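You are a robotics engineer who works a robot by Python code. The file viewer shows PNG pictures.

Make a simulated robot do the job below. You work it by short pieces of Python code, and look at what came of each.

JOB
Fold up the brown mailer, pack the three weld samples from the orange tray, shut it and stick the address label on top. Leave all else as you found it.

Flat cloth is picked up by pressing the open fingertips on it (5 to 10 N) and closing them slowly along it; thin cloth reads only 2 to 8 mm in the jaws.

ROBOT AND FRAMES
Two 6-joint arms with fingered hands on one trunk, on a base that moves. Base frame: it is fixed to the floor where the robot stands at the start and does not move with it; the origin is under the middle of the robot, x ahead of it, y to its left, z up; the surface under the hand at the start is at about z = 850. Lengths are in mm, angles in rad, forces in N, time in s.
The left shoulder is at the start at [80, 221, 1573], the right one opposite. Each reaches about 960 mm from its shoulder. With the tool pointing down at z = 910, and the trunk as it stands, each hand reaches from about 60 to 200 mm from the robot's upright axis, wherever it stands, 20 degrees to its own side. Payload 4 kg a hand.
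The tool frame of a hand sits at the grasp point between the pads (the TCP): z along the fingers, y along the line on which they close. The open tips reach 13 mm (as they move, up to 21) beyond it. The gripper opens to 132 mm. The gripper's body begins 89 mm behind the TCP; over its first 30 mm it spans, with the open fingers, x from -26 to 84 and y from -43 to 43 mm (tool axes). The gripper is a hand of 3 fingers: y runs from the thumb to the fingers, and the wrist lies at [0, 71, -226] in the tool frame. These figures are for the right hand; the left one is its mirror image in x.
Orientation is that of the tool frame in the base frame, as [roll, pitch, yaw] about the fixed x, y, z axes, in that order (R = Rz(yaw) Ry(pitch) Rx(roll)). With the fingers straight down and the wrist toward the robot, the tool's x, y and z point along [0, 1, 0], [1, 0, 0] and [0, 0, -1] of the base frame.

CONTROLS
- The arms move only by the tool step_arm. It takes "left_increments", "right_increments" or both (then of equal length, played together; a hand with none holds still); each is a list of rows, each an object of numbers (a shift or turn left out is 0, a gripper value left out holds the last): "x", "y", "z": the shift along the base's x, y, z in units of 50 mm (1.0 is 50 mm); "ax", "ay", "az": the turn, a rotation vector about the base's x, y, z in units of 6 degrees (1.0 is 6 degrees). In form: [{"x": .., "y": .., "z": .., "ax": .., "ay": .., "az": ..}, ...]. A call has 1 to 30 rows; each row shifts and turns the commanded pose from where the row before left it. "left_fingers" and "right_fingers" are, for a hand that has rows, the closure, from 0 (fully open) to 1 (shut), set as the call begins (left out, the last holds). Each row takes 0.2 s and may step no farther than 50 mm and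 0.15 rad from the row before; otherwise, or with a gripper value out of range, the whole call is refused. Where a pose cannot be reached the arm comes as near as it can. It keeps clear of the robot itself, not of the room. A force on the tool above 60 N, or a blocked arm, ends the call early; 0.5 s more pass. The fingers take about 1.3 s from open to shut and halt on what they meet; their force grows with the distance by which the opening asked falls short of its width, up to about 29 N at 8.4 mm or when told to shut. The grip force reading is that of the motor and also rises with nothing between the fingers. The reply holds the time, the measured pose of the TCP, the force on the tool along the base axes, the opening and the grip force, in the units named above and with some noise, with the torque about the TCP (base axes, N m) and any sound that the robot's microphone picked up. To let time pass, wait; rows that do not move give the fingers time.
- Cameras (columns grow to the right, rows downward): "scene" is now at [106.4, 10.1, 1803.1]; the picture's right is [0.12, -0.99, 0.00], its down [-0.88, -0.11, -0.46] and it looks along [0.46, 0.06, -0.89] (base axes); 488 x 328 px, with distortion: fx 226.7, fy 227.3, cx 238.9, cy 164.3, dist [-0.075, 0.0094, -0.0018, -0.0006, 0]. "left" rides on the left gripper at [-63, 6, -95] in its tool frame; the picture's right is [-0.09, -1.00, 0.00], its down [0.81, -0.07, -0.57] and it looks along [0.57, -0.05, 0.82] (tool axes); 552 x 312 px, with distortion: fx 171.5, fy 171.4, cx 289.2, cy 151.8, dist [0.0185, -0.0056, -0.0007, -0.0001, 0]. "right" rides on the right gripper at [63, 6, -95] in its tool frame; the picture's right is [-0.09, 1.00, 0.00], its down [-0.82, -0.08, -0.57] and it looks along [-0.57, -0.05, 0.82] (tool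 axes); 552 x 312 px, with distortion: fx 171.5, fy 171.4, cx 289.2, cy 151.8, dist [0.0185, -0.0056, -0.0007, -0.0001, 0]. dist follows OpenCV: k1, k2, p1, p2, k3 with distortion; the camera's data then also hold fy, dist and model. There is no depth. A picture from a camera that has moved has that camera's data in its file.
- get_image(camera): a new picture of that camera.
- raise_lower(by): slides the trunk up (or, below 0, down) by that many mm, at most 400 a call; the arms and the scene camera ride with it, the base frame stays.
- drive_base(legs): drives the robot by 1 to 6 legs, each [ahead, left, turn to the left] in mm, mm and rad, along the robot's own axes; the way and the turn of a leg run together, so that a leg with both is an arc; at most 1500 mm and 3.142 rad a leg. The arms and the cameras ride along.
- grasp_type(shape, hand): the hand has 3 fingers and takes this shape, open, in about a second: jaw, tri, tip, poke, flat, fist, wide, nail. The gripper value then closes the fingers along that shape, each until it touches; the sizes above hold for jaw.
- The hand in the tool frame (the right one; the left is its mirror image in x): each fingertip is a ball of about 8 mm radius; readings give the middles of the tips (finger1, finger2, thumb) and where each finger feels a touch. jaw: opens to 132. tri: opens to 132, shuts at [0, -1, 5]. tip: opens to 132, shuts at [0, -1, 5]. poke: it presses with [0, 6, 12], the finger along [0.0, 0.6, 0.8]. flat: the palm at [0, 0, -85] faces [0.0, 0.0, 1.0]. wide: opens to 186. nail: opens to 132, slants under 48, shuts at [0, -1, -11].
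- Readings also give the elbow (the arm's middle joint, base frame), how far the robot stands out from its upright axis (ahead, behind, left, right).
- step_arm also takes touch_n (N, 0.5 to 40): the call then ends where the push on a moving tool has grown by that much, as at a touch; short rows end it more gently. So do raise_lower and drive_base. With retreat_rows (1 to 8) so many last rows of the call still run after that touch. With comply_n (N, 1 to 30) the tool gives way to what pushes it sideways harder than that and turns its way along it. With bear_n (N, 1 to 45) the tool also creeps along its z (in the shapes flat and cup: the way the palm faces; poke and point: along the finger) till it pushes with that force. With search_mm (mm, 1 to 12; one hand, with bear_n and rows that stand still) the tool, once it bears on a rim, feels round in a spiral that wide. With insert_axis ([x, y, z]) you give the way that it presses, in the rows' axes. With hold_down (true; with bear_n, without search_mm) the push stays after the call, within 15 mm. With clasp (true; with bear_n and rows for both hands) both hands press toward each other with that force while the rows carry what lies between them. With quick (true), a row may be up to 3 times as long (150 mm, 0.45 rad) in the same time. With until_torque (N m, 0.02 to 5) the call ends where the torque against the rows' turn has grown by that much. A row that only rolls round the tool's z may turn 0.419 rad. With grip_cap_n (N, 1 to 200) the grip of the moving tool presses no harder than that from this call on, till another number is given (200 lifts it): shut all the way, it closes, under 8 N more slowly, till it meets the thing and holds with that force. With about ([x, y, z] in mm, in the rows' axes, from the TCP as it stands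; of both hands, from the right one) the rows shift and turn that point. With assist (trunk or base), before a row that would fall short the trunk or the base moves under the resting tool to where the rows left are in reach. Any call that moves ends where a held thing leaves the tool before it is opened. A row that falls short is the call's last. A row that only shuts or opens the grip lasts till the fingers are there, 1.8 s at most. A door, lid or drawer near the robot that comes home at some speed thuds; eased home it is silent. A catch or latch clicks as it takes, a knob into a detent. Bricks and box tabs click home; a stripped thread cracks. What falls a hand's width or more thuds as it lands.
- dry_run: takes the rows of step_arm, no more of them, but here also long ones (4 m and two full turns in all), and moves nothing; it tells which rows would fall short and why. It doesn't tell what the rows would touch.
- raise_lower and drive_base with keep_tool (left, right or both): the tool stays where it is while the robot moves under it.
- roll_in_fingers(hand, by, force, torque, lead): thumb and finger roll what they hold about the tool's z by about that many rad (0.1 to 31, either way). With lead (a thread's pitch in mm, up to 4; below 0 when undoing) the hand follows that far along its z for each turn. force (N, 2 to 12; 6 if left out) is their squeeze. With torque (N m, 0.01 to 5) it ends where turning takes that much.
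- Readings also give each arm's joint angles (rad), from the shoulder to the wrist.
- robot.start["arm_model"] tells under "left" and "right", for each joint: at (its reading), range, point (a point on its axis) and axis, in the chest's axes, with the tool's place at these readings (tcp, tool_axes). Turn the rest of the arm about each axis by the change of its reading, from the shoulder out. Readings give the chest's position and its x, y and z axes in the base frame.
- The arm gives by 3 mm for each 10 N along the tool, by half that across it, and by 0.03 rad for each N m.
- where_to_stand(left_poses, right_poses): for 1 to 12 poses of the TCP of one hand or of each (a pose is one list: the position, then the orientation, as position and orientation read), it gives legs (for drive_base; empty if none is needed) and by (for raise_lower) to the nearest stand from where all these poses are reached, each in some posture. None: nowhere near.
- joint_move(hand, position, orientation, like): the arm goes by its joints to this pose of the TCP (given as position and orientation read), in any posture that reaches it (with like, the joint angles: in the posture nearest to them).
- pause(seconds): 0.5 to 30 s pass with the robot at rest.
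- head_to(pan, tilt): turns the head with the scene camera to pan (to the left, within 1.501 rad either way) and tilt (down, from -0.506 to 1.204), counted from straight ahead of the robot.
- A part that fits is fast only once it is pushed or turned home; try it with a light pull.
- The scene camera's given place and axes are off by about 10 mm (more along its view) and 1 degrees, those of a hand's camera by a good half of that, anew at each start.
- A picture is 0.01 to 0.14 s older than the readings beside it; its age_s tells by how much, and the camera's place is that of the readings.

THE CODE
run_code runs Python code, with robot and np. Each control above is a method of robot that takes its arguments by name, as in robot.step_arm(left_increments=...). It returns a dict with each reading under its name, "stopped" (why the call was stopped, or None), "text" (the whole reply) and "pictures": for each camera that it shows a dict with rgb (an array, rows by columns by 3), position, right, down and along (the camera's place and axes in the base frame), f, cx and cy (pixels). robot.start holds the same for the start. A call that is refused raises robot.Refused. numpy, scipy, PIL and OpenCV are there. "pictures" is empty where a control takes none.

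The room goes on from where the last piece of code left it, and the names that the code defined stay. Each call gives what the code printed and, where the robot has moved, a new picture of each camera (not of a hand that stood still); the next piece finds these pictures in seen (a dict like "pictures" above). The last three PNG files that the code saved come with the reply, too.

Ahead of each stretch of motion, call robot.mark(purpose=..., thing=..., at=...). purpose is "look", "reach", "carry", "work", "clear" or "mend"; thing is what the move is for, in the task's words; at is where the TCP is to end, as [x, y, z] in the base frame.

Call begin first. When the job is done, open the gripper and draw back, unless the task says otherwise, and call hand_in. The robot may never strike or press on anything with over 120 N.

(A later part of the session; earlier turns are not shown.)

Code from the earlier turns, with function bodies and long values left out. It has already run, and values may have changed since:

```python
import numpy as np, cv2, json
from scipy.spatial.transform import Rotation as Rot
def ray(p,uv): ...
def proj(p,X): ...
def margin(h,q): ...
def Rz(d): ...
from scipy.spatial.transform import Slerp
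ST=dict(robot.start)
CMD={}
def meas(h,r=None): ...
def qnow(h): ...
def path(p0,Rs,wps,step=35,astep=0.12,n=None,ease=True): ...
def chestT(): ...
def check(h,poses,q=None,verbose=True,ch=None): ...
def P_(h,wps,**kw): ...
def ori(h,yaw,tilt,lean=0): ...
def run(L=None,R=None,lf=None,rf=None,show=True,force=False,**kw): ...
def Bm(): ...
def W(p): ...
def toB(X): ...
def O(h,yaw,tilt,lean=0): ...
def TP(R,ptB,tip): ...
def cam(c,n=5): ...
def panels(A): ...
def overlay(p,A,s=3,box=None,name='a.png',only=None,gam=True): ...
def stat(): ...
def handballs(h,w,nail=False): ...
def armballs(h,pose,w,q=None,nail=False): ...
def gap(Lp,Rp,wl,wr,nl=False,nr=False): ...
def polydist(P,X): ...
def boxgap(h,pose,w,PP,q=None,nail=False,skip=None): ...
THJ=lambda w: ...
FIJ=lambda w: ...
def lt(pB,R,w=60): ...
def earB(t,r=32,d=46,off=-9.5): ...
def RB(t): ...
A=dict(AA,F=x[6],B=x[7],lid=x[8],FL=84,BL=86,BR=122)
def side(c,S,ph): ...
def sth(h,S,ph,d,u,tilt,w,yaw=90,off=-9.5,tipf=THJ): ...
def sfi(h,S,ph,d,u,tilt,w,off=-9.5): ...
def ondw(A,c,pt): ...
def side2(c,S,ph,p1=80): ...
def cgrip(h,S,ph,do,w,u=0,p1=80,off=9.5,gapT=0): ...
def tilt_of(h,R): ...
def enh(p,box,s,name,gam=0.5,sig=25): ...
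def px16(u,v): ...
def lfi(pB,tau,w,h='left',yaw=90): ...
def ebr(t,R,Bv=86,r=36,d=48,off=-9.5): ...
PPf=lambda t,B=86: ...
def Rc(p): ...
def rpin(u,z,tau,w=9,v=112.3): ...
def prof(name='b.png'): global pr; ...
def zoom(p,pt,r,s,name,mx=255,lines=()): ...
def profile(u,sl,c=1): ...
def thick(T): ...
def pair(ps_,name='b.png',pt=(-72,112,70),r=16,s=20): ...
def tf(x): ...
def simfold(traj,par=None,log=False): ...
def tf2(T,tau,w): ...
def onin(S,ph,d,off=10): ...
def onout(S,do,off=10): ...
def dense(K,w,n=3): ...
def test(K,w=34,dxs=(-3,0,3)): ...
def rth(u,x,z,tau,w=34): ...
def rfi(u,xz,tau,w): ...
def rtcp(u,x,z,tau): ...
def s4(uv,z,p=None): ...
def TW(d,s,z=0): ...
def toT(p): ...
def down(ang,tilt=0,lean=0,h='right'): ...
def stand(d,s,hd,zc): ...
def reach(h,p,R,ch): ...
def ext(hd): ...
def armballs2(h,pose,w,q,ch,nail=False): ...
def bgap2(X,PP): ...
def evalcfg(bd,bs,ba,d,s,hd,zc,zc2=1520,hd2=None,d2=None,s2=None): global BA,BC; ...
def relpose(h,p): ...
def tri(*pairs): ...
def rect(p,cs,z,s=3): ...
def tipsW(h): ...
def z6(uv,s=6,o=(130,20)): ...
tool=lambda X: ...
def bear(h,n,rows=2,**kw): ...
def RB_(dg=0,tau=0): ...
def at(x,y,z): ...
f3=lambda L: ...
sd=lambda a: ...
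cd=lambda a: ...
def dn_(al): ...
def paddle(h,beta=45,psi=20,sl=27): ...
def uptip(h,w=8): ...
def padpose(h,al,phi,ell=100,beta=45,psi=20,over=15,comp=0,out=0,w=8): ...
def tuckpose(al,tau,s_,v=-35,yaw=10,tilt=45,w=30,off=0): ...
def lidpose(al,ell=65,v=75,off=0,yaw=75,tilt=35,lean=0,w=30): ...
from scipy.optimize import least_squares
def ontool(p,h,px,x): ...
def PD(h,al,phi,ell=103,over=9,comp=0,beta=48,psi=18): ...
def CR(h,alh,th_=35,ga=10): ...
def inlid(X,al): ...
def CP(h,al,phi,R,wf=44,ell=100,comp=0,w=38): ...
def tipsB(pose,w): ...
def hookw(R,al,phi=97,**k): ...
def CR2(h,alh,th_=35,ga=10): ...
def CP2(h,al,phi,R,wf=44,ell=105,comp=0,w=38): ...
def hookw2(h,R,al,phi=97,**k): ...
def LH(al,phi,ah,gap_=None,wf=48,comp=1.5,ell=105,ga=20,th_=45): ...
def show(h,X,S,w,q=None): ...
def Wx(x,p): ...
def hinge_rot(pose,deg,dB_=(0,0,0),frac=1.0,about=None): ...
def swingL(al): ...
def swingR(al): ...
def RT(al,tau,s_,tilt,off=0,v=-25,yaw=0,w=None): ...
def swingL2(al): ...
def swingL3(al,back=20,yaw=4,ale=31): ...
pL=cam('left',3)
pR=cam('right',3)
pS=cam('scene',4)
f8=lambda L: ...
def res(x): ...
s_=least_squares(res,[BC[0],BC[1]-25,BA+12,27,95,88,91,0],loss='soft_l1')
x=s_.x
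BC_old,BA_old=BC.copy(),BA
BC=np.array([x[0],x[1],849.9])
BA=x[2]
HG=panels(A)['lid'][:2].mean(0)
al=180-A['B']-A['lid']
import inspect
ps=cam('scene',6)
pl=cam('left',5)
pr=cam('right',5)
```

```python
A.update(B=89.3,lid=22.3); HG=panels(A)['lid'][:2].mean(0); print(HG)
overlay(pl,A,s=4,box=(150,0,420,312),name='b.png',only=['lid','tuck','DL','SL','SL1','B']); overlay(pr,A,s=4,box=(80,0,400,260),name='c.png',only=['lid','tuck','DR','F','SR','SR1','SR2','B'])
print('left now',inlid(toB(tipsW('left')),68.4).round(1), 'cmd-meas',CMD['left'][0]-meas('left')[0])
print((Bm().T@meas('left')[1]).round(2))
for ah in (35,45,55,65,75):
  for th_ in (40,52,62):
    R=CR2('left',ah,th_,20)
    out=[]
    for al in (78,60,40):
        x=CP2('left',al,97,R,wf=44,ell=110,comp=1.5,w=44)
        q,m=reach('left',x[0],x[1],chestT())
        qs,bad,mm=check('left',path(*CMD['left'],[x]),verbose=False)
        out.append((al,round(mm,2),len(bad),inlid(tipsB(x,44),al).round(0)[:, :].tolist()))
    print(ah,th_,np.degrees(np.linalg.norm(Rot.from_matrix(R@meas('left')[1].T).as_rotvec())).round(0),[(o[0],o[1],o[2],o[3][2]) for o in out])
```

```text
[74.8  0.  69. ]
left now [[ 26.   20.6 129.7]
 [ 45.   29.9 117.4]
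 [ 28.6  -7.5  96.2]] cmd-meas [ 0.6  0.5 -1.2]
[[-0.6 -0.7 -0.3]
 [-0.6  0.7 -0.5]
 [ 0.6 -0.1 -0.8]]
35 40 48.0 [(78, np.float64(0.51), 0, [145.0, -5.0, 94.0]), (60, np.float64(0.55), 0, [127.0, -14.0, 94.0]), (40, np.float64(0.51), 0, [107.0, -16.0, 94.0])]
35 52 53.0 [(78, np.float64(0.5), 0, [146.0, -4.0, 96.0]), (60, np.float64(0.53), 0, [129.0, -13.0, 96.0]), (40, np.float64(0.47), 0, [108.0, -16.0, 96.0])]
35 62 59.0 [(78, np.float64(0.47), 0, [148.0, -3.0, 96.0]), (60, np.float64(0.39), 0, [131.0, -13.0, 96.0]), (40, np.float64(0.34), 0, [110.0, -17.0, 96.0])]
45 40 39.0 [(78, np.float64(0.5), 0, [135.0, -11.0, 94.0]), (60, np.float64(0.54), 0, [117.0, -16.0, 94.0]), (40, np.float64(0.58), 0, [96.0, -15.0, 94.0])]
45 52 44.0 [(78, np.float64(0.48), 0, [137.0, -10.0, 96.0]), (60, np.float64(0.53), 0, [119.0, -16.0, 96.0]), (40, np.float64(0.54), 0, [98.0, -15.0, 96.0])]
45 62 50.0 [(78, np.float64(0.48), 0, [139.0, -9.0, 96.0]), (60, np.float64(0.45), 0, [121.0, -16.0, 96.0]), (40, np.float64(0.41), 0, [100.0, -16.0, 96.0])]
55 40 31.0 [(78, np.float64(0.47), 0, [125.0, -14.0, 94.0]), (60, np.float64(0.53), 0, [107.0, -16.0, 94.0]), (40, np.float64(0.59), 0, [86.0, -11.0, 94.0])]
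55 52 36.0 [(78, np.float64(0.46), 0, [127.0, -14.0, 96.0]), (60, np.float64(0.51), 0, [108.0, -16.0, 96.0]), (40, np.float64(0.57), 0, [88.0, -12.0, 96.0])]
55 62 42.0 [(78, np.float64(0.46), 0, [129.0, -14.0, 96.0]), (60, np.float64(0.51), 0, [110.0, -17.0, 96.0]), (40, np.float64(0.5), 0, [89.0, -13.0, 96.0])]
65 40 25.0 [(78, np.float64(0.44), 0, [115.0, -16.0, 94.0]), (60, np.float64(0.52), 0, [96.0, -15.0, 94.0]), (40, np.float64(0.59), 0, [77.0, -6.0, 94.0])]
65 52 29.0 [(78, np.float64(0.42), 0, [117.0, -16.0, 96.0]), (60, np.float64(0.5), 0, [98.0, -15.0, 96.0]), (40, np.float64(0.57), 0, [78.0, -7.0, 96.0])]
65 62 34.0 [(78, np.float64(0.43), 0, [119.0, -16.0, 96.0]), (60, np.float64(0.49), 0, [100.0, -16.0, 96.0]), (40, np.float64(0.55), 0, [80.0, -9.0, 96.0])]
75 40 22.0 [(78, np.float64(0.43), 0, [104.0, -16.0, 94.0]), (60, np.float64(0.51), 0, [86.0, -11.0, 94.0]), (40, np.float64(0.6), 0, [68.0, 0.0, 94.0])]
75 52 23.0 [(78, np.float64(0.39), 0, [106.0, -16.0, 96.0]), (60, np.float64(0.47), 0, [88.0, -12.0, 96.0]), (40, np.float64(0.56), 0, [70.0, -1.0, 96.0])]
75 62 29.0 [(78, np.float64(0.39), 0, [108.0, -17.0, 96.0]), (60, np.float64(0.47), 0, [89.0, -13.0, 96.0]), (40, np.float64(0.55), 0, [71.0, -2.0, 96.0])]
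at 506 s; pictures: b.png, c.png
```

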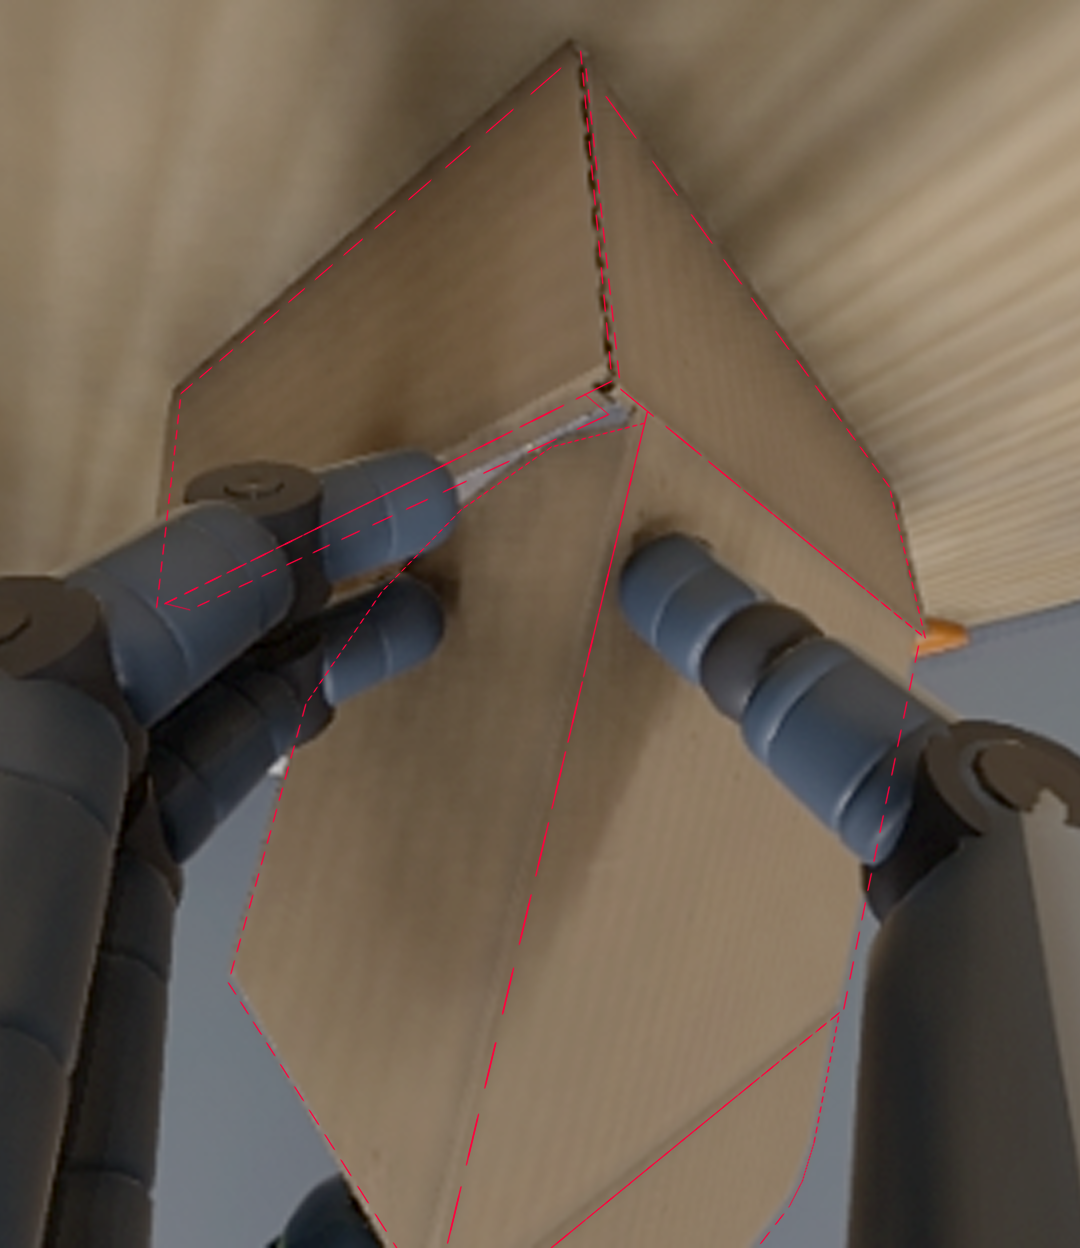

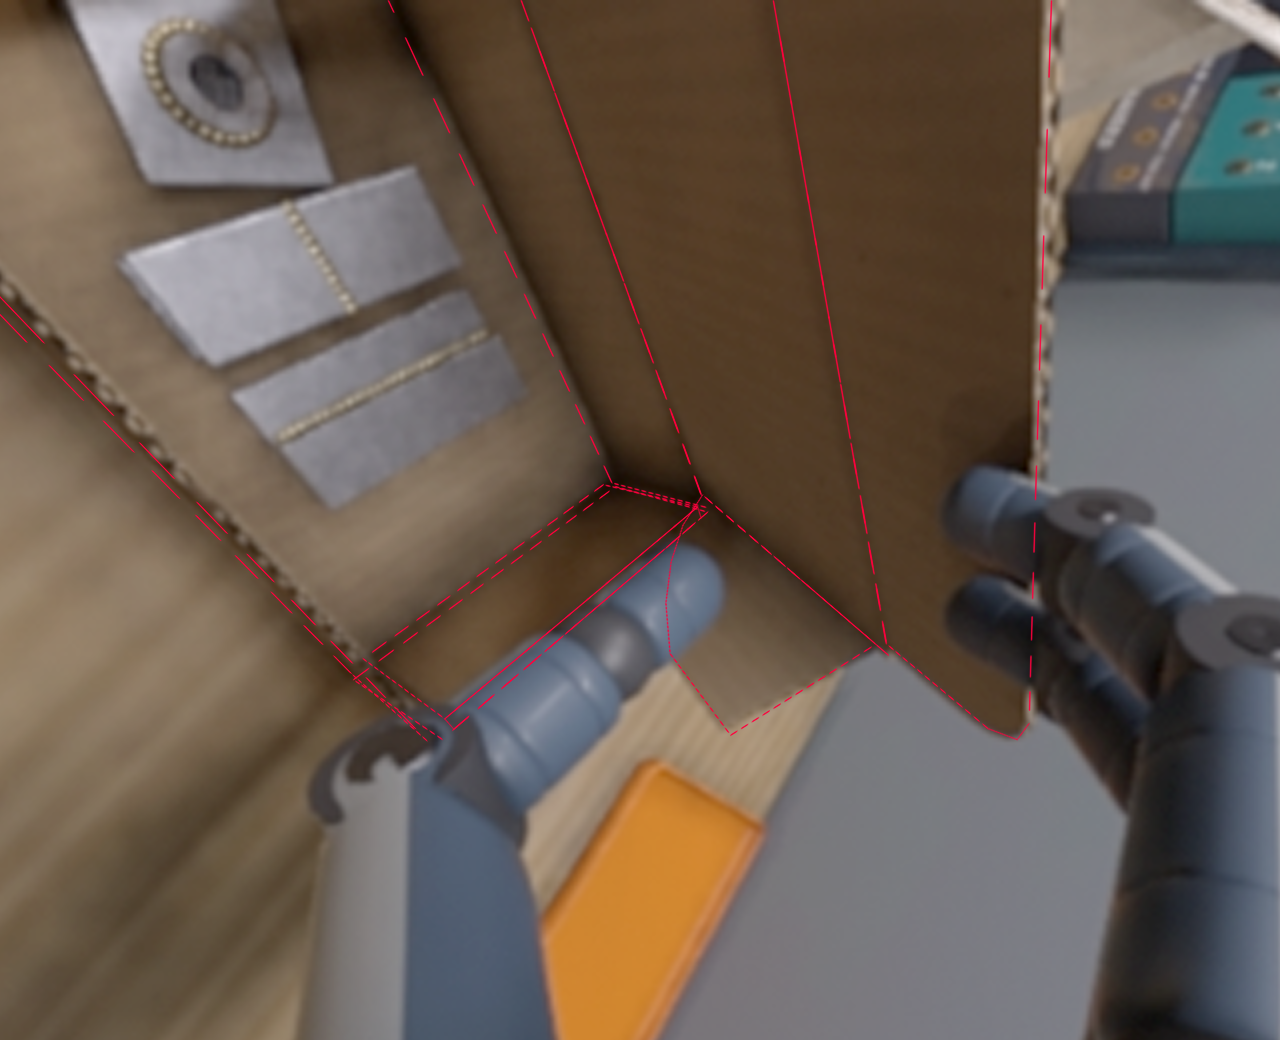

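```python
WL=42
def LG(al,lth,vth,R,gp=0,w=None):
    d,n=dn_(al); return (TP(R,HG+lth*d-(9.5+gp)*n+[0,vth,0],THJ(w or WL)),R)
def flapang(X,al):
    o=[]
    for l,n,v in inlid(X,al):
        r=np.hypot(n,abs(v)-104.5); o.append((round(l),round(np.sqrt(max(r*r-90,0))),round(np.degrees(np.arctan2(n,abs(v)-104.5)+np.arcsin(min(1,9.5/r))))))
    return o
RL=CR2('left',57,48,20); R_l0=CMD['left'][1]
sl_=Slerp([0,1],Rot.from_matrix([R_l0,RL]))
Lp=[]
for t in np.linspace(0,1,10)[1:]:
    al=68.4+(79-68.4)*min(1,t*1.3); x=LG(al,28.6+(120-28.6)*t,96+(101-96)*t,sl_(t).as_matrix(),gp=1.5*min(1,t*3)); Lp.append(x)
    T_=tipsB(x,WL); print(round(al),flapang(T_[:2],al),inlid(T_[2],al).round(0),T_[:,2].round(0))
check('left',Lp)
for al in (79,70,60,50,42):
    x=LG(al,120-(79-al)*0.6,92,RL); T_=tipsB(x,WL); print(al,flapang(T_[:2],al),T_[:,2].round(0),boxgap('left',x,WL,{k:v for k,v in panels(dict(A,lid=180-A['B']-al,DL=98)).items() if k in('lid','tuck','DL','SL1')},skip=[0,1,10,11,20,21]))
for al in (79,60,50,42):
  for be in (40,50):
    x=PD('right',al,100,ell=92,over=19,comp=2.5,beta=be,psi=15); T_=tipsB(x,8)
    print(al,be,round(check('right',path(*CMD['right'],[x]),verbose=False)[2],2),flapang(T_[:2],al),T_[:,2].round(0),boxgap('right',x,8,{k:v for k,v in panels(dict(A,lid=180-A['B']-al,DR=98)).items() if k in('lid','tuck','DR','SR1','F')}))
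```

```text
70 [(54, 45, 73), (36, 47, 53)] [[ 39. -10.  97.]] [106.  92. 109.]
71 [(60, 45, 76), (43, 46, 55)] [[ 49. -11.  97.]] [113.  99. 119.]
73 [(66, 46, 78), (50, 46, 57)] [[ 59. -11.  98.]] [120. 107. 129.]
75 [(73, 47, 80), (57, 46, 59)] [[ 69. -11.  98.]] [127. 115. 139.]
76 [(78, 47, 83), (63, 45, 60)] [[ 79. -11.  99.]] [134. 122. 149.]
78 [(84, 47, 85), (70, 44, 62)] [[ 90. -11.  99.]] [141. 130. 159.]
79 [(90, 47, 87), (77, 43, 64)] [[100. -11. 100.]] [149. 138. 169.]
79 [(98, 46, 90), (85, 42, 66)] [[110. -11. 100.]] [156. 145. 179.]
79 [(105, 46, 92), (92, 41, 67)] [[120. -11. 101.]] [163. 153. 189.]
left n 9 min margin 0.45 bad [] q [-1.02, -0.49, 2.1, -1.27, -1.11, -1.3]
79 [(105, 47, 103), (92, 38, 81)] [163. 153. 189.] {'lid': 4, 'tuck': 6, 'DL': 4, 'SL1': 88}
70 [(109, 48, 102), (94, 42, 81)] [154. 144. 180.] {'lid': 7, 'tuck': 12, 'DL': 7, 'SL1': 79}
60 [(113, 49, 102), (97, 44, 82)] [142. 132. 168.] {'lid': 9, 'tuck': 19, 'DL': 10, 'SL1': 68}
50 [(117, 47, 103), (101, 45, 82)] [128. 118. 154.] {'lid': 12, 'tuck': 27, 'DL': 12, 'SL1': 54}
42 [(120, 44, 104), (103, 45, 82)] [116. 106. 141.] {'lid': 14, 'tuck': 34, 'DL': 12, 'SL1': 43}
79 40 0.01 [(60, 44, 90), (75, 25, 99)] [119. 138. 122.] {'F': 85, 'lid': 18, 'tuck': 55, 'DR': 0, 'SR1': 41}
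79 50 0.13 [(61, 50, 88), (73, 28, 96)] [120. 135. 119.] {'F': 95, 'lid': 21, 'tuck': 51, 'DR': 1, 'SR1': 42}
60 40 0.0 [(63, 55, 90), (71, 32, 97)] [ 96. 114.  98.] {'F': 59, 'lid': 24, 'tuck': 47, 'DR': 1, 'SR1': 18}
60 50 0.06 [(66, 59, 88), (70, 35, 95)] [ 96. 112.  96.] {'F': 62, 'lid': 28, 'tuck': 41, 'DR': 2, 'SR1': 18}
50 40 0.0 [(65, 60, 90), (70, 35, 96)] [81. 99. 83.] {'F': 42, 'lid': 28, 'tuck': 42, 'DR': 2, 'SR1': 3}
50 50 0.01 [(69, 64, 89), (70, 39, 95)] [81. 97. 81.] {'F': 45, 'lid': 29, 'tuck': 36, 'DR': 3, 'SR1': 3}
42 40 0.0 [(68, 63, 90), (69, 39, 96)] [68. 86. 70.] {'F': 29, 'lid': 30, 'tuck': 38, 'DR': 2, 'SR1': -7}
42 50 0.0 [(72, 67, 89), (70, 42, 94)] [68. 84. 68.] {'F': 33, 'lid': 25, 'tuck': 33, 'DR': 3, 'SR1': -7}
at 506 s; pictures: none, as the robot has not moved
```

```python
x=PD('right',60,100,ell=92,over=19,comp=2.5,beta=50,psi=15); qs=check('right',path(*CMD['right'],[x]))[0]; print(margin('right',qs[-1]).round(2))
def Ro(yaw,tilt,roll): return O('right',yaw,tilt)@Rz(roll)
H8=handballs('right',8,False); print(H8.round(0).tolist())
for yaw in (-30,-15,0,15,30):
  for tilt in (25,40,55,70):
    row=[]
    for roll in (-90,-45,0,45,90):
        R=Ro(yaw,tilt,roll); mm=[]
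        for al in (79,42):
            d,n=dn_(al); p=W(HG+100*d+40*n+[0,-120,0])
            qs,bad,m=check('right',path(*CMD['right'],[(p,R)],step=60,astep=0.25),verbose=False); mm.append(-1 if bad else margin('right',qs[-1]).min())
        row.append('%.2f/%.2f'%tuple(mm))
    print(yaw,tilt,row)
print((Bm().T@Ro(0,50,90)).round(2))
```

```text
right n 16 min margin 0.06 bad [] q [0.21, 0.17, 1.41, 0.64, -1.21, -2.95]
[1.7 1.3 1.2 2.2 0.8 0.1]
[[-12.0, 12.0, 5.0, 8.0], [-12.0, 17.0, -5.0, 9.0], [-12.0, 22.0, -16.0, 10.0], [-12.0, 26.0, -26.0, 11.0], [-12.0, 31.0, -36.0, 12.0], [-12.0, 36.0, -46.0, 13.0], [-12.0, 36.0, -46.0, 13.0], [-12.0, 34.0, -68.0, 13.0], [-12.0, 32.0, -89.0, 14.0], [-12.0, 30.0, -110.0, 14.0], [12.0, 12.0, 5.0, 8.0], [12.0, 17.0, -5.0, 9.0], [12.0, 22.0, -16.0, 10.0], [12.0, 26.0, -26.0, 11.0], [12.0, 31.0, -36.0, 12.0], [12.0, 36.0, -46.0, 13.0], [12.0, 36.0, -46.0, 13.0], [12.0, 34.0, -68.0, 13.0], [12.0, 32.0, -89.0, 14.0], [12.0, 30.0, -110.0, 14.0], [0.0, -13.0, 4.0, 8.0], [0.0, -19.0, -5.0, 9.0], [0.0, -24.0, -15.0, 10.0], [0.0, -30.0, -24.0, 11.0], [0.0, -35.0, -33.0, 12.0], [0.0, -41.0, -42.0, 13.0], [0.0, -41.0, -42.0, 13.0], [0.0, -38.0, -65.0, 13.0], [0.0, -35.0, -87.0, 14.0], [0.0, -32.0, -110.0, 14.0], [0.0, -18.0, -115.0, 28.0], [0.0, -8.0, -140.0, 30.0], [0.0, 18.0, -115.0, 28.0], [0.0, 28.0, -140.0, 30.0], [0.0, 35.0, -170.0, 38.0], [0.0, 55.0, -200.0, 42.0], [66.0, 6.0, -100.0, 20.0], [42.0, 10.0, -118.0, 14.0]]
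-30 25 ['0.58/0.73', '0.10/0.25', '-1.00/-1.00', '-1.00/0.01', '0.29/0.32']
-30 40 ['0.64/0.71', '0.37/0.54', '0.12/0.26', '0.16/0.24', '0.47/0.48']
-30 55 ['0.67/0.77', '0.62/0.70', '0.45/0.60', '0.43/0.50', '0.63/0.59']
-30 70 ['0.78/0.78', '0.67/0.78', '0.65/0.76', '0.70/0.72', '0.73/0.64']
-15 25 ['0.65/0.71', '0.23/0.39', '-1.00/0.02', '-1.00/-1.00', '0.09/0.13']
-15 40 ['0.62/0.70', '0.50/0.68', '0.12/0.26', '0.02/0.11', '0.23/0.23']
-15 55 ['0.66/0.77', '0.62/0.71', '0.41/0.55', '0.24/0.30', '0.33/0.30']
-15 70 ['0.78/0.28', '0.68/0.80', '0.71/0.82', '0.44/0.46', '0.39/0.32']
0 25 ['0.65/0.71', '0.36/0.52', '-1.00/0.07', '-1.00/-1.00', '-1.00/-1.00']
0 40 ['0.64/0.72', '0.60/0.73', '0.13/0.27', '-1.00/0.00', '-1.00/0.03']
0 55 ['0.70/0.32', '0.66/0.76', '0.36/0.48', '0.08/0.14', '0.08/0.07']
0 70 ['0.13/-1.00', '0.74/0.87', '0.58/0.67', '0.22/0.26', '0.12/0.08']
15 25 ['0.51/0.40', '0.46/0.62', '-1.00/0.13', '-1.00/-1.00', '-1.00/-1.00']
15 40 ['0.40/0.17', '0.64/0.77', '0.14/0.28', '-1.00/-1.00', '-1.00/-1.00']
15 55 ['0.16/-1.00', '0.74/0.84', '0.30/0.42', '-1.00/0.03', '-1.00/-1.00']
15 70 ['-1.00/-1.00', '0.85/0.78', '0.45/0.53', '0.06/0.12', '-1.00/-1.00']
30 25 ['0.15/0.00', '0.54/0.70', '0.06/0.20', '-1.00/-1.00', '-1.00/-1.00']
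30 40 ['0.03/-1.00', '0.65/0.78', '0.16/0.29', '-1.00/-1.00', '-1.00/-1.00']
30 55 ['-1.00/-1.00', '0.74/0.69', '0.25/0.37', '-1.00/-1.00', '-1.00/-1.00']
30 70 ['-1.00/-1.00', '0.72/0.53', '0.34/0.42', '-1.00/0.03', '-1.00/-1.00']
[[ 0.6  0.   0.8]
 [ 0.  -1.   0. ]
 [ 0.8  0.  -0.6]]
at 506 s; pictures: none, as the robot has not moved
```

```python
p_,R_=meas('right'); o_=(np.array(pr['position'])-p_)@R_
for uv,xp in (((1065,383),20.5),((1187,478),23),((975,380),12),((755,432),0),((532,568),11),((695,485),4)):
    r_=ray(pr,f3([uv]))[0]@R_; print(uv,(o_+r_*(xp-o_[0])/r_[0]).round(1))
print(np.array(ST['right_fingertips']).round(1))
```

```text
(1065, 383) [ 20.5  45.5 -13.2]
(1187, 478) [ 23.   52.  -47.9]
(975, 380) [12.  31.   7.1]
(755, 432) [  0.  -26.6   9.2]
(532, 568) [ 11.  -51.  -47.2]
(695, 485) [  4.  -33.8 -17.7]
[[ 11.5  29.    5.3]
 [-12.   27.9   5.1]
 [  0.  -30.    4.5]]
at 506 s; pictures: none, as the robot has not moved
```

```python
WR=42
def hb2(w=42):
    B_=[]
    for x in (12,-12):
        J=np.array([[x,w/2+8,5,8],[x,45.5+(w-42)*.47,-13,9.5],[x,52+(w-42)*.3,-48,12],[x,30,-110,14]])
        for a,b in zip(J[:-1],J[1:]): B_+= [a+(b-a)*t for t in np.linspace(0,1,5)[:-1]]
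    J=np.array([[0,-w/2-9,4.3,8.5],[0,-45.5-(w-42)*.47,-13,9.5],[0,-52-(w-42)*.3,-47,12],[0,-32,-110,14]])
    for a,b in zip(J[:-1],J[1:]): B_+= [a+(b-a)*t for t in np.linspace(0,1,5)[:-1]]
    return np.vstack([B_,H8[30:]])
def gp2(h,pose,PP,w=42,idx=False):
    H_=hb2(w).copy()
    if h=='left': H_[:,0]*=-1
    X=toB(pose[0]+H_[:,:3]@pose[1].T); o={}
    for k,P in PP.items():
        dd=polydist(P,X)-H_[:,3]-1.5; o[k]=(round(float(dd.min()),1),int(dd.argmin())) if idx else round(float(dd.min()),1)
    return o
def PN(al,keys,**kw): return {k:v for k,v in panels(dict(A,lid=180-A['B']-al,**kw)).items() if k in keys}
def pad2(beta,psi,rho):
    f=np.array([cd(beta)*cd(psi),cd(beta)*sd(psi),-sd(beta)]); N=np.array([-sd(psi),cd(psi),0]); Mb=np.c_[f,N,np.cross(f,N)]
    ft=np.array([0,-.18,.984]); yt=np.array([0,.984,.18]); Nt=cd(rho)*yt+sd(rho)*np.array([1.,0,0]); Mt=np.c_[ft,Nt,np.cross(ft,Nt)]
    return Bm()@Mb@Mt.T
DIP=np.array([12,45.5,-13.])
def RD(al,ell,n_,v,R): d,n=dn_(al); return (TP(R,HG+ell*d+n_*n+[0,v,0],DIP),R)
for beta,psi,rho in ((45,22,40),(40,22,40),(40,25,50),(35,25,45),(40,22,30)):
    R=pad2(beta,psi,rho); print(beta,psi,rho)
    for al in (79,60,42):
        x=RD(al,100,39,-107,R); qs,bad,m=check('right',path(*CMD['right'],[x],step=60,astep=.25),verbose=False)
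        print('  ',al,round(margin('right',qs[-1]).min(),2),gp2('right',x,PN(al,('lid','tuck','DR','SR1','SR'),DR=100),idx=True),tipsB(x,42).round(0).tolist())
```

```text
45 22 40
   79 0.79 {'lid': (11.0, 14), 'tuck': (29.7, 18), 'DR': (-1.8, 4), 'SR': (56.7, 24), 'SR1': (56.7, 24)} [[29.0, -113.0, 139.0], [47.0, -122.0, 152.0], [37.0, -166.0, 112.0]]
   60 0.76 {'lid': (9.8, 16), 'tuck': (24.3, 20), 'DR': (-1.8, 4), 'SR': (37.1, 0), 'SR1': (36.8, 0)} [[3.0, -113.0, 116.0], [21.0, -122.0, 129.0], [10.0, -166.0, 89.0]]
   42 0.69 {'lid': (10.1, 16), 'tuck': (21.0, 20), 'DR': (-1.8, 4), 'SR': (8.1, 0), 'SR1': (7.7, 0)} [[-14.0, -113.0, 86.0], [4.0, -122.0, 99.0], [-6.0, -166.0, 59.0]]
40 22 40
   79 0.79 {'lid': (10.9, 13), 'tuck': (31.4, 18), 'DR': (-1.8, 4), 'SR': (55.4, 24), 'SR1': (55.4, 24)} [[31.0, -112.0, 140.0], [48.0, -122.0, 154.0], [41.0, -165.0, 112.0]]
   60 0.71 {'lid': (10.4, 16), 'tuck': (27.2, 19), 'DR': (-1.8, 4), 'SR': (38.0, 0), 'SR1': (37.6, 0)} [[4.0, -112.0, 116.0], [21.0, -122.0, 130.0], [14.0, -165.0, 88.0]]
   42 0.63 {'lid': (10.3, 16), 'tuck': (22.6, 20), 'DR': (-1.8, 4), 'SR': (9.0, 0), 'SR1': (8.5, 0)} [[-12.0, -112.0, 87.0], [5.0, -122.0, 101.0], [-2.0, -165.0, 59.0]]
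40 25 50
   79 0.75 {'lid': (12.8, 12), 'tuck': (34.4, 18), 'DR': (-1.8, 4), 'SR': (46.4, 24), 'SR1': (46.4, 24)} [[30.0, -111.0, 139.0], [46.0, -123.0, 151.0], [35.0, -160.0, 104.0]]
   60 0.78 {'lid': (12.9, 16), 'tuck': (30.9, 20), 'DR': (-1.8, 4), 'SR': (35.6, 24), 'SR1': (35.6, 24)} [[3.0, -111.0, 115.0], [20.0, -123.0, 127.0], [8.0, -160.0, 81.0]]
   42 0.75 {'lid': (13.2, 16), 'tuck': (27.0, 20), 'DR': (-1.8, 4), 'SR': (8.2, 0), 'SR1': (7.1, 0)} [[-13.0, -111.0, 86.0], [3.0, -123.0, 98.0], [-8.0, -160.0, 51.0]]
35 25 45
   79 0.77 {'lid': (10.4, 12), 'tuck': (33.4, 17), 'DR': (-1.8, 4), 'SR': (49.0, 24), 'SR1': (49.0, 24)} [[32.0, -110.0, 140.0], [48.0, -122.0, 154.0], [43.0, -160.0, 108.0]]
   60 0.69 {'lid': (11.8, 16), 'tuck': (31.0, 19), 'DR': (-1.8, 4), 'SR': (36.9, 24), 'SR1': (36.9, 24)} [[6.0, -110.0, 117.0], [22.0, -122.0, 131.0], [17.0, -160.0, 84.0]]
   42 0.6 {'lid': (11.6, 16), 'tuck': (27.0, 20), 'DR': (-1.8, 4), 'SR': (9.7, 0), 'SR1': (8.6, 0)} [[-11.0, -110.0, 88.0], [5.0, -122.0, 101.0], [0.0, -160.0, 55.0]]
40 22 30
   79 0.62 {'lid': (7.2, 13), 'tuck': (28.3, 18), 'DR': (-1.8, 4), 'SR': (63.0, 0), 'SR1': (62.6, 0)} [[32.0, -113.0, 141.0], [49.0, -119.0, 157.0], [50.0, -167.0, 121.0]]
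   60 0.53 {'lid': (7.5, 16), 'tuck': (23.5, 19), 'DR': (-1.8, 4), 'SR': (39.4, 0), 'SR1': (39.0, 0)} [[6.0, -113.0, 118.0], [23.0, -119.0, 134.0], [23.0, -167.0, 97.0]]
   42 0.45 {'lid': (7.0, 16), 'tuck': (18.5, 20), 'DR': (-1.8, 4), 'SR': (10.3, 0), 'SR1': (9.9, 0)} [[-11.0, -113.0, 89.0], [6.0, -119.0, 105.0], [6.0, -167.0, 68.0]]
at 506 s; pictures: none, as the robot has not moved
```

```python
RP=pad2(40,25,50); sr=Slerp([0,1],Rot.from_matrix([CMD['right'][1],RP]))
print(np.degrees(Rot.from_matrix(RP@CMD['right'][1].T).magnitude()), inlid(toB(CMD['right'][0]+CMD['right'][1]@DIP),72))
w1=RD(72,212,42,-85,sr(.35).as_matrix()); w2=RD(72,170,42,-150,sr(.75).as_matrix()); w3=RD(76,108,38,-160,RP)
Rp=P_('right',[w1,w2,w3],n=12); check('right',Rp)
for x in Rp:
    o=[gp2('right',x,PN(al,('lid','tuck','DR','SR1'),DR=ph)) for al,ph in ((68,67),(70,53),(79,53))]
    print({k:min(a[k] for a in o) for k in o[0]})
Lp=[]
for t in np.linspace(0,1,13)[1:]:
    al=68.4+(79-68.4)*min(1,t*1.3); Lp.append(LG(al,28.6+(120-28.6)*t,96+(102-96)*t,sl_(t).as_matrix(),gp=1.5*min(1,t*3)))
print(gap(Lp,Rp,42,42))
```

```text
66.62613435693457 [[227.2  24.3  -8.9]]
right n 12 min margin 0.27 bad [] q [0.25, 0.28, 1.32, 0.45, -1.26, -2.18]
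{'lid': 47.4, 'tuck': 4.8, 'DR': 74.3, 'SR1': 133.9}
{'lid': 45.5, 'tuck': 7.0, 'DR': 61.9, 'SR1': 119.3}
{'lid': 44.0, 'tuck': 8.8, 'DR': 47.5, 'SR1': 108.8}
{'lid': 42.3, 'tuck': 13.7, 'DR': 34.5, 'SR1': 103.4}
{'lid': 37.2, 'tuck': 17.0, 'DR': 23.3, 'SR1': 99.4}
{'lid': 31.2, 'tuck': 19.2, 'DR': 19.5, 'SR1': 98.3}
{'lid': 30.8, 'tuck': 25.8, 'DR': 20.9, 'SR1': 100.3}
{'lid': 36.8, 'tuck': 36.1, 'DR': 23.1, 'SR1': 103.2}
{'lid': 47.0, 'tuck': 48.3, 'DR': 18.2, 'SR1': 108.8}
{'lid': 45.1, 'tuck': 49.6, 'DR': 7.6, 'SR1': 102.2}
{'lid': 46.6, 'tuck': 53.0, 'DR': 6.7, 'SR1': 92.8}
{'lid': 48.9, 'tuck': 62.2, 'DR': 9.4, 'SR1': 79.3}
[184, 192, 201, 212, 217, 222, 224, 219, 215, 208, 201, 196]
at 506 s; pictures: none, as the robot has not moved
```

```python
robot.mark(purpose='mend',thing='lid and dust flaps of the mailer',at=Lp[-1][0].round().tolist())
r=run(L=Lp,R=Rp,lf=1-WL/132,rf=1-WR/132); stat()
def look(al=None,only=('lid','tuck','DL','DR','F','SL','SR','B'),**kw):
    global ps,pl,pr
    ps=cam('scene',5); pl=cam('left',4); pr=cam('right',4)
    A_=dict(A,**kw)
    if al is not None: A_['lid']=180-A['B']-al
    overlay(ps,A_,s=8,box=(130,120,280,250),name='a.png',only=only); overlay(pl,A_,s=3,name='b.png',only=only); overlay(pr,A_,s=3,name='c.png',only=only)
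look(77,DL=88,DR=55)
```

```text
t=508.6 stop=None
 l p=[470.8, 220.4, 1026.6] F=[-2.9, -0.5, -0.3] T=[-0.01, 0.02, -0.01] w=41.4 g=0.1
 r p=[772.3, 174.9, 981.0] F=[0.5, -0.2, -0.4] T=[0.02, 0.0, -0.01] w=41.4 g=0.1
  left_touch: [None, [16.5, 28.6, 14.9], None]
  left joints allow a turn about the tool's z of: [0.873, -4.887]
  right joints allow a turn about the tool's z of: [1.92, -0.698]
   left off [ 1.4 -1.3 -0.1] rot [ 0.2  0.3 -0.2]
   right off [-1.7  0.3 -1. ] rot [0.1 0.3 0. ]
left tips [[22.5, 129.1, 153.0], [8.3, 112.0, 163.4], [62.0, 100.4, 189.0]] F_B [-0.8  2.8 -0.3] touch [None, [8.2, 102.5, 157.8], None]
right tips [[24.5, -162.1, 142.9], [40.8, -175.2, 153.8], [29.3, -210.7, 107.8]] F_B [-0.1 -0.5 -0.4] touch None
at 509 s; pictures: scene, right, left, a.png, b.png, c.png
```

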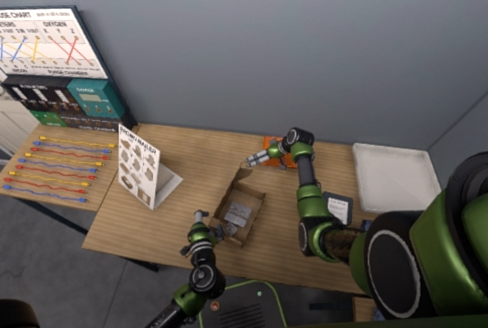

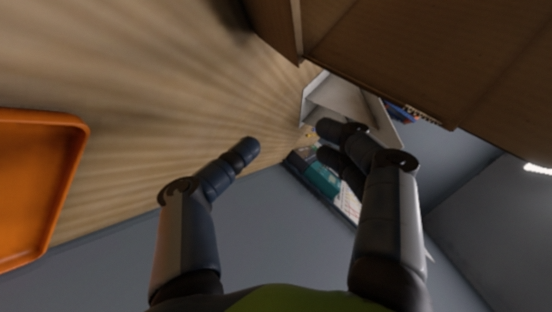

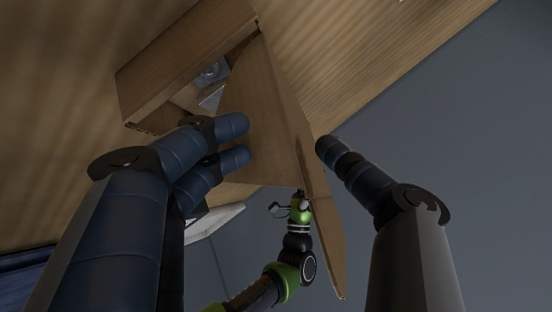

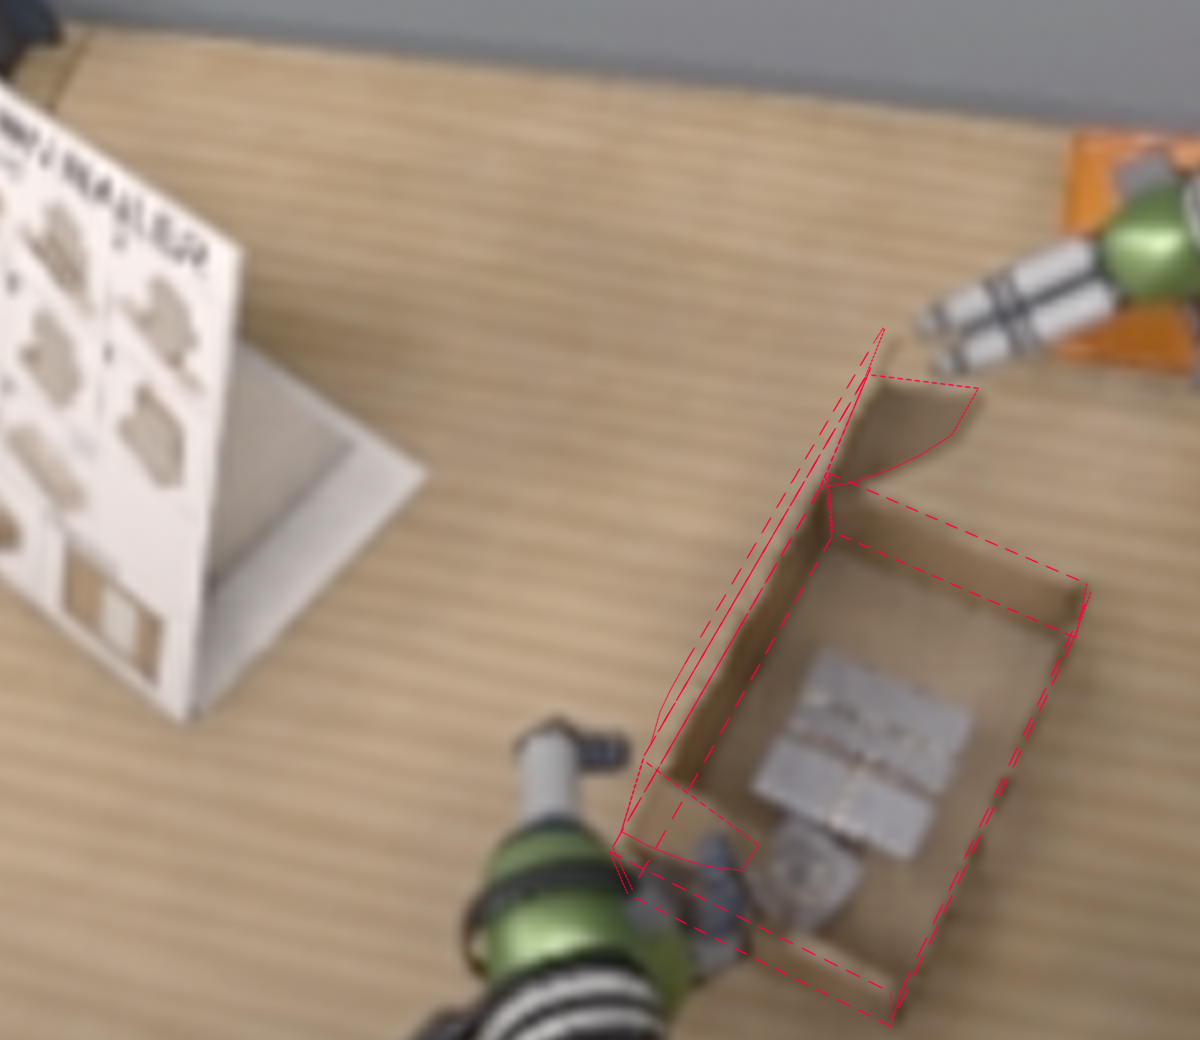

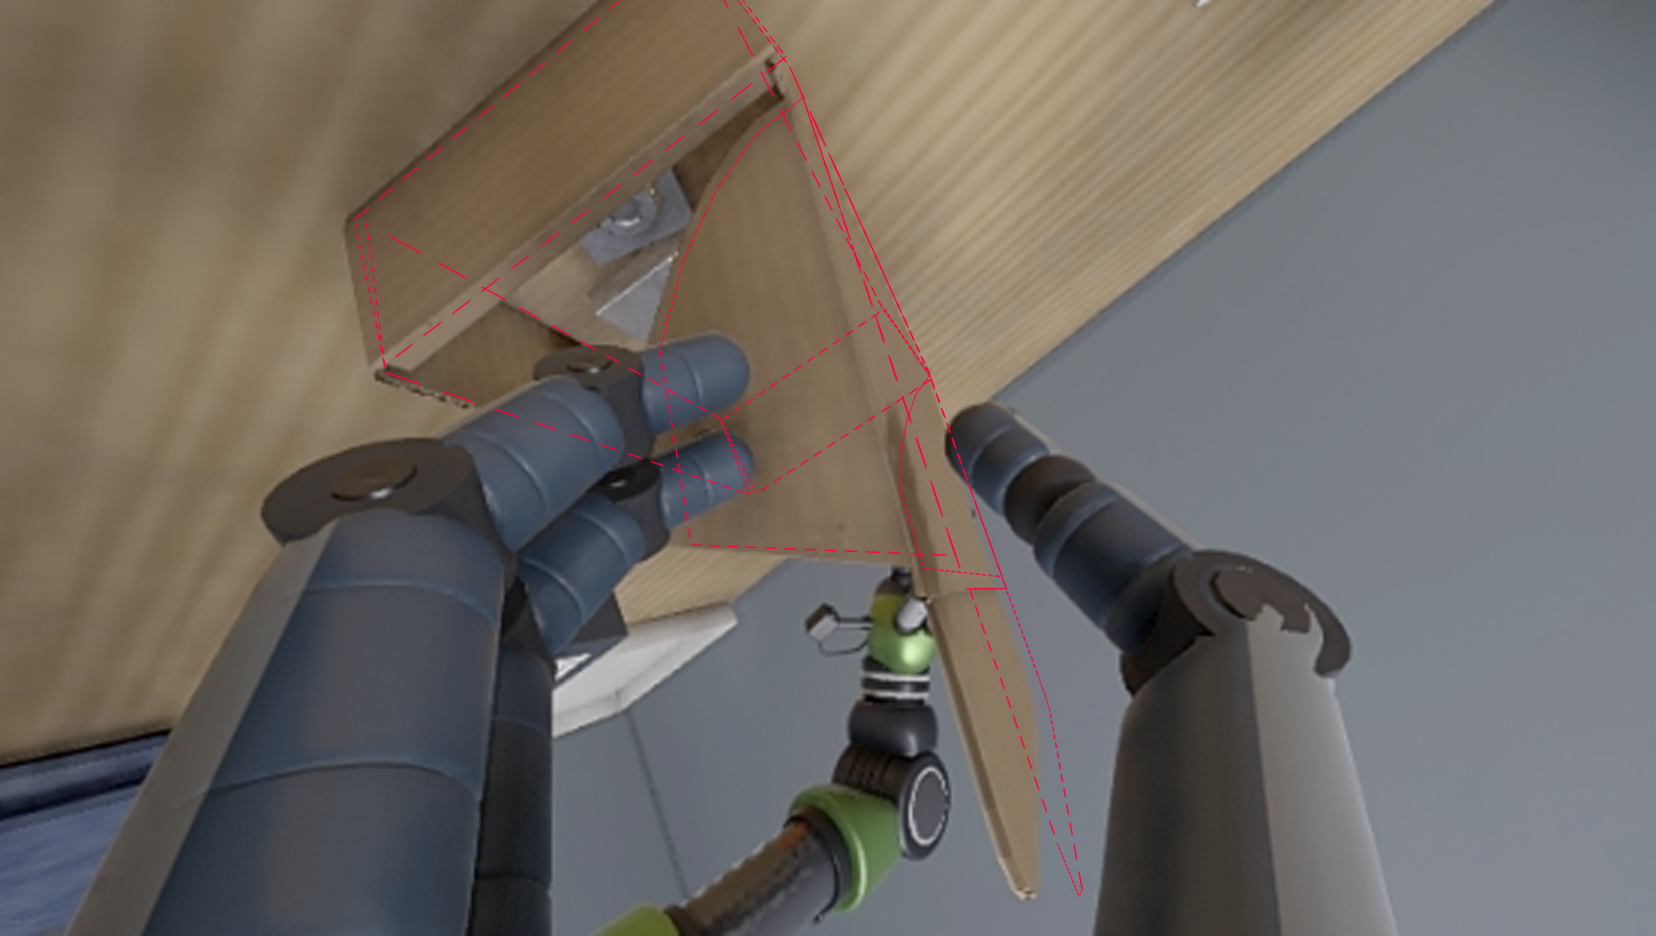

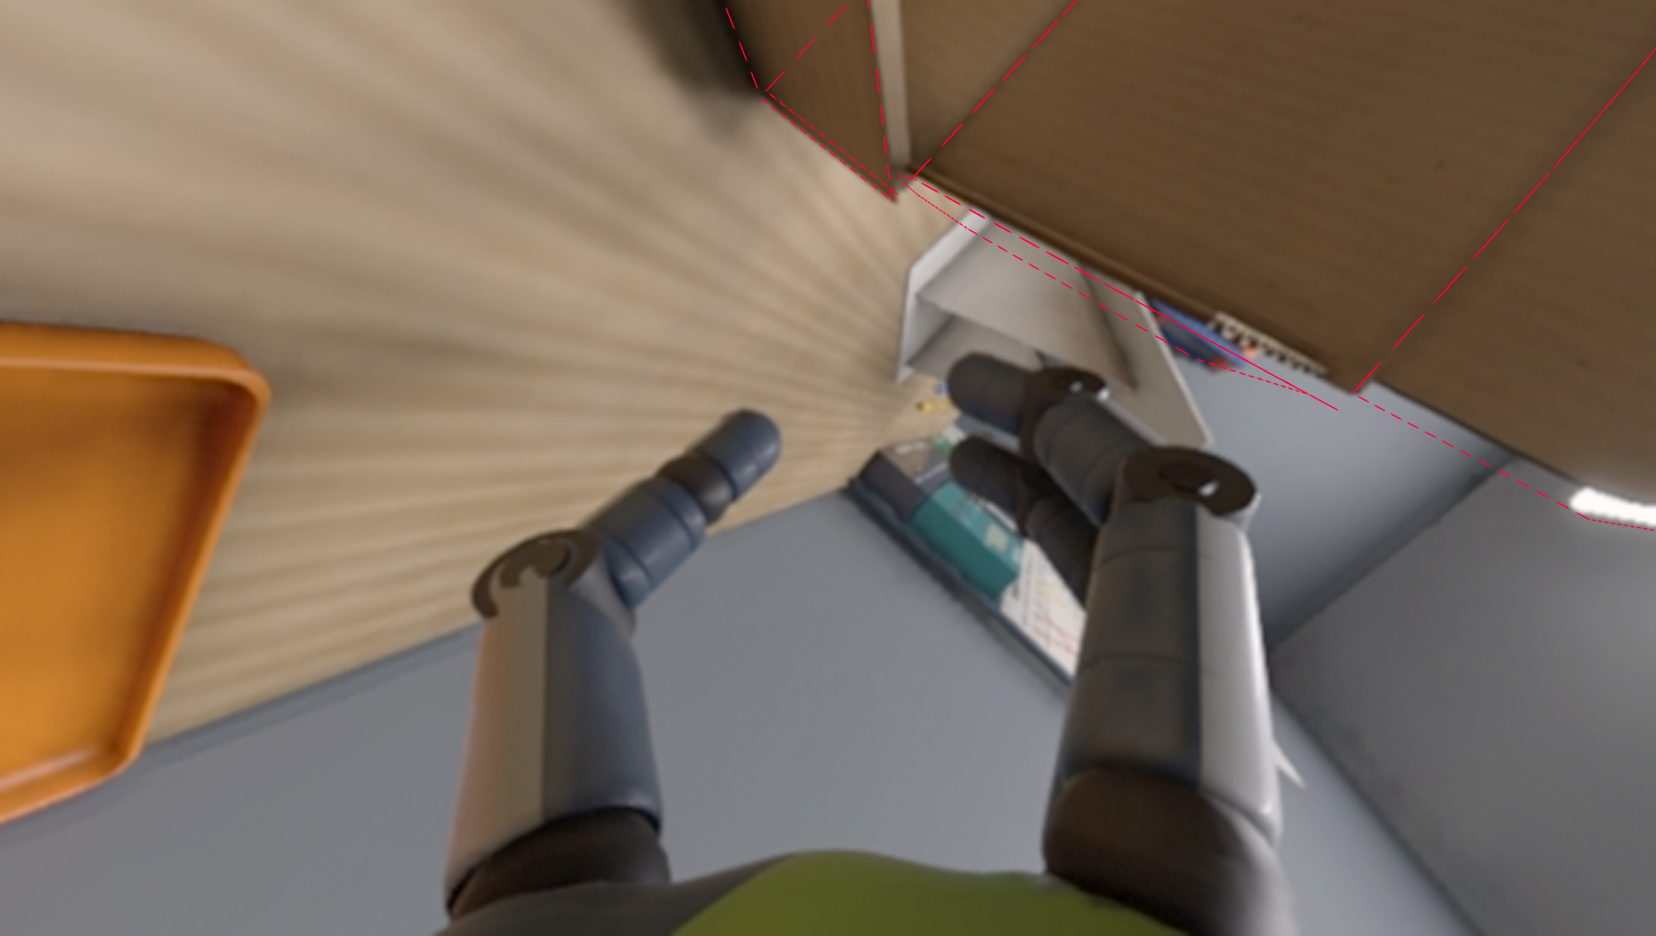

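```python
Rp=P_('right',[RD(74,106,43,-148,RP),RD(76,103,39,-106,RP)],n=7)
for x in Rp: print(gp2('right',x,PN(74,('lid','tuck','SR1'))),flapang(toB(x[0]+x[1]@DIP),75))
robot.mark(purpose='work',thing='right dust flap of the mailer',at=Rp[-1][0].round().tolist())
r=run(R=Rp); stat(); look(76,DL=95,DR=98)
```

```text
{'lid': 51.6, 'tuck': 65.7, 'SR1': 73.3} [(107, 63, 48)]
{'lid': 48.5, 'tuck': 61.7, 'SR1': 67.9} [(105, 61, 55)]
{'lid': 40.4, 'tuck': 54.7, 'SR1': 64.7} [(105, 54, 62)]
{'lid': 32.5, 'tuck': 47.7, 'SR1': 62.2} [(105, 48, 69)]
{'lid': 24.7, 'tuck': 41.0, 'SR1': 58.8} [(104, 43, 79)]
{'lid': 17.2, 'tuck': 34.7, 'SR1': 52.0} [(104, 39, 90)]
{'lid': 10.2, 'tuck': 28.6, 'SR1': 45.5} [(104, 36, 102)]
t=510.8 stop=None
 l p=[470.7, 220.5, 1026.6] F=[-2.2, 0.8, 0.5] T=[-0.01, 0.02, -0.03] w=41.5 g=0.0
 r p=[722.2, 180.1, 978.1] F=[1.4, -1.3, 0.8] T=[0.05, 0.06, 0.04] w=41.6 g=0.0
  left_touch: [None, [16.0, 28.8, 13.8], None]
  right_touch: [[15.1, 48.8, -7.3], None, None]
  right joints allow a turn about the tool's z of: [1.396, -0.698]
   right off [ 1.8 -1.1  1.2] rot [0.1 0.3 0. ]
left tips [[22.6, 129.2, 153.0], [8.4, 112.1, 163.4], [62.1, 100.5, 189.0]] F_B [0.5 2.3 0.5] touch [None, [8.2, 103.8, 158.3], None]
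right tips [[23.3, -112.7, 139.3], [40.0, -124.8, 150.9], [28.6, -160.3, 104.9]] F_B [-1.1 -1.5  0.8] touch [[13.2, -101.5, 158.6], None, None]
at 511 s; pictures: scene, right, a.png, b.png, c.png
```

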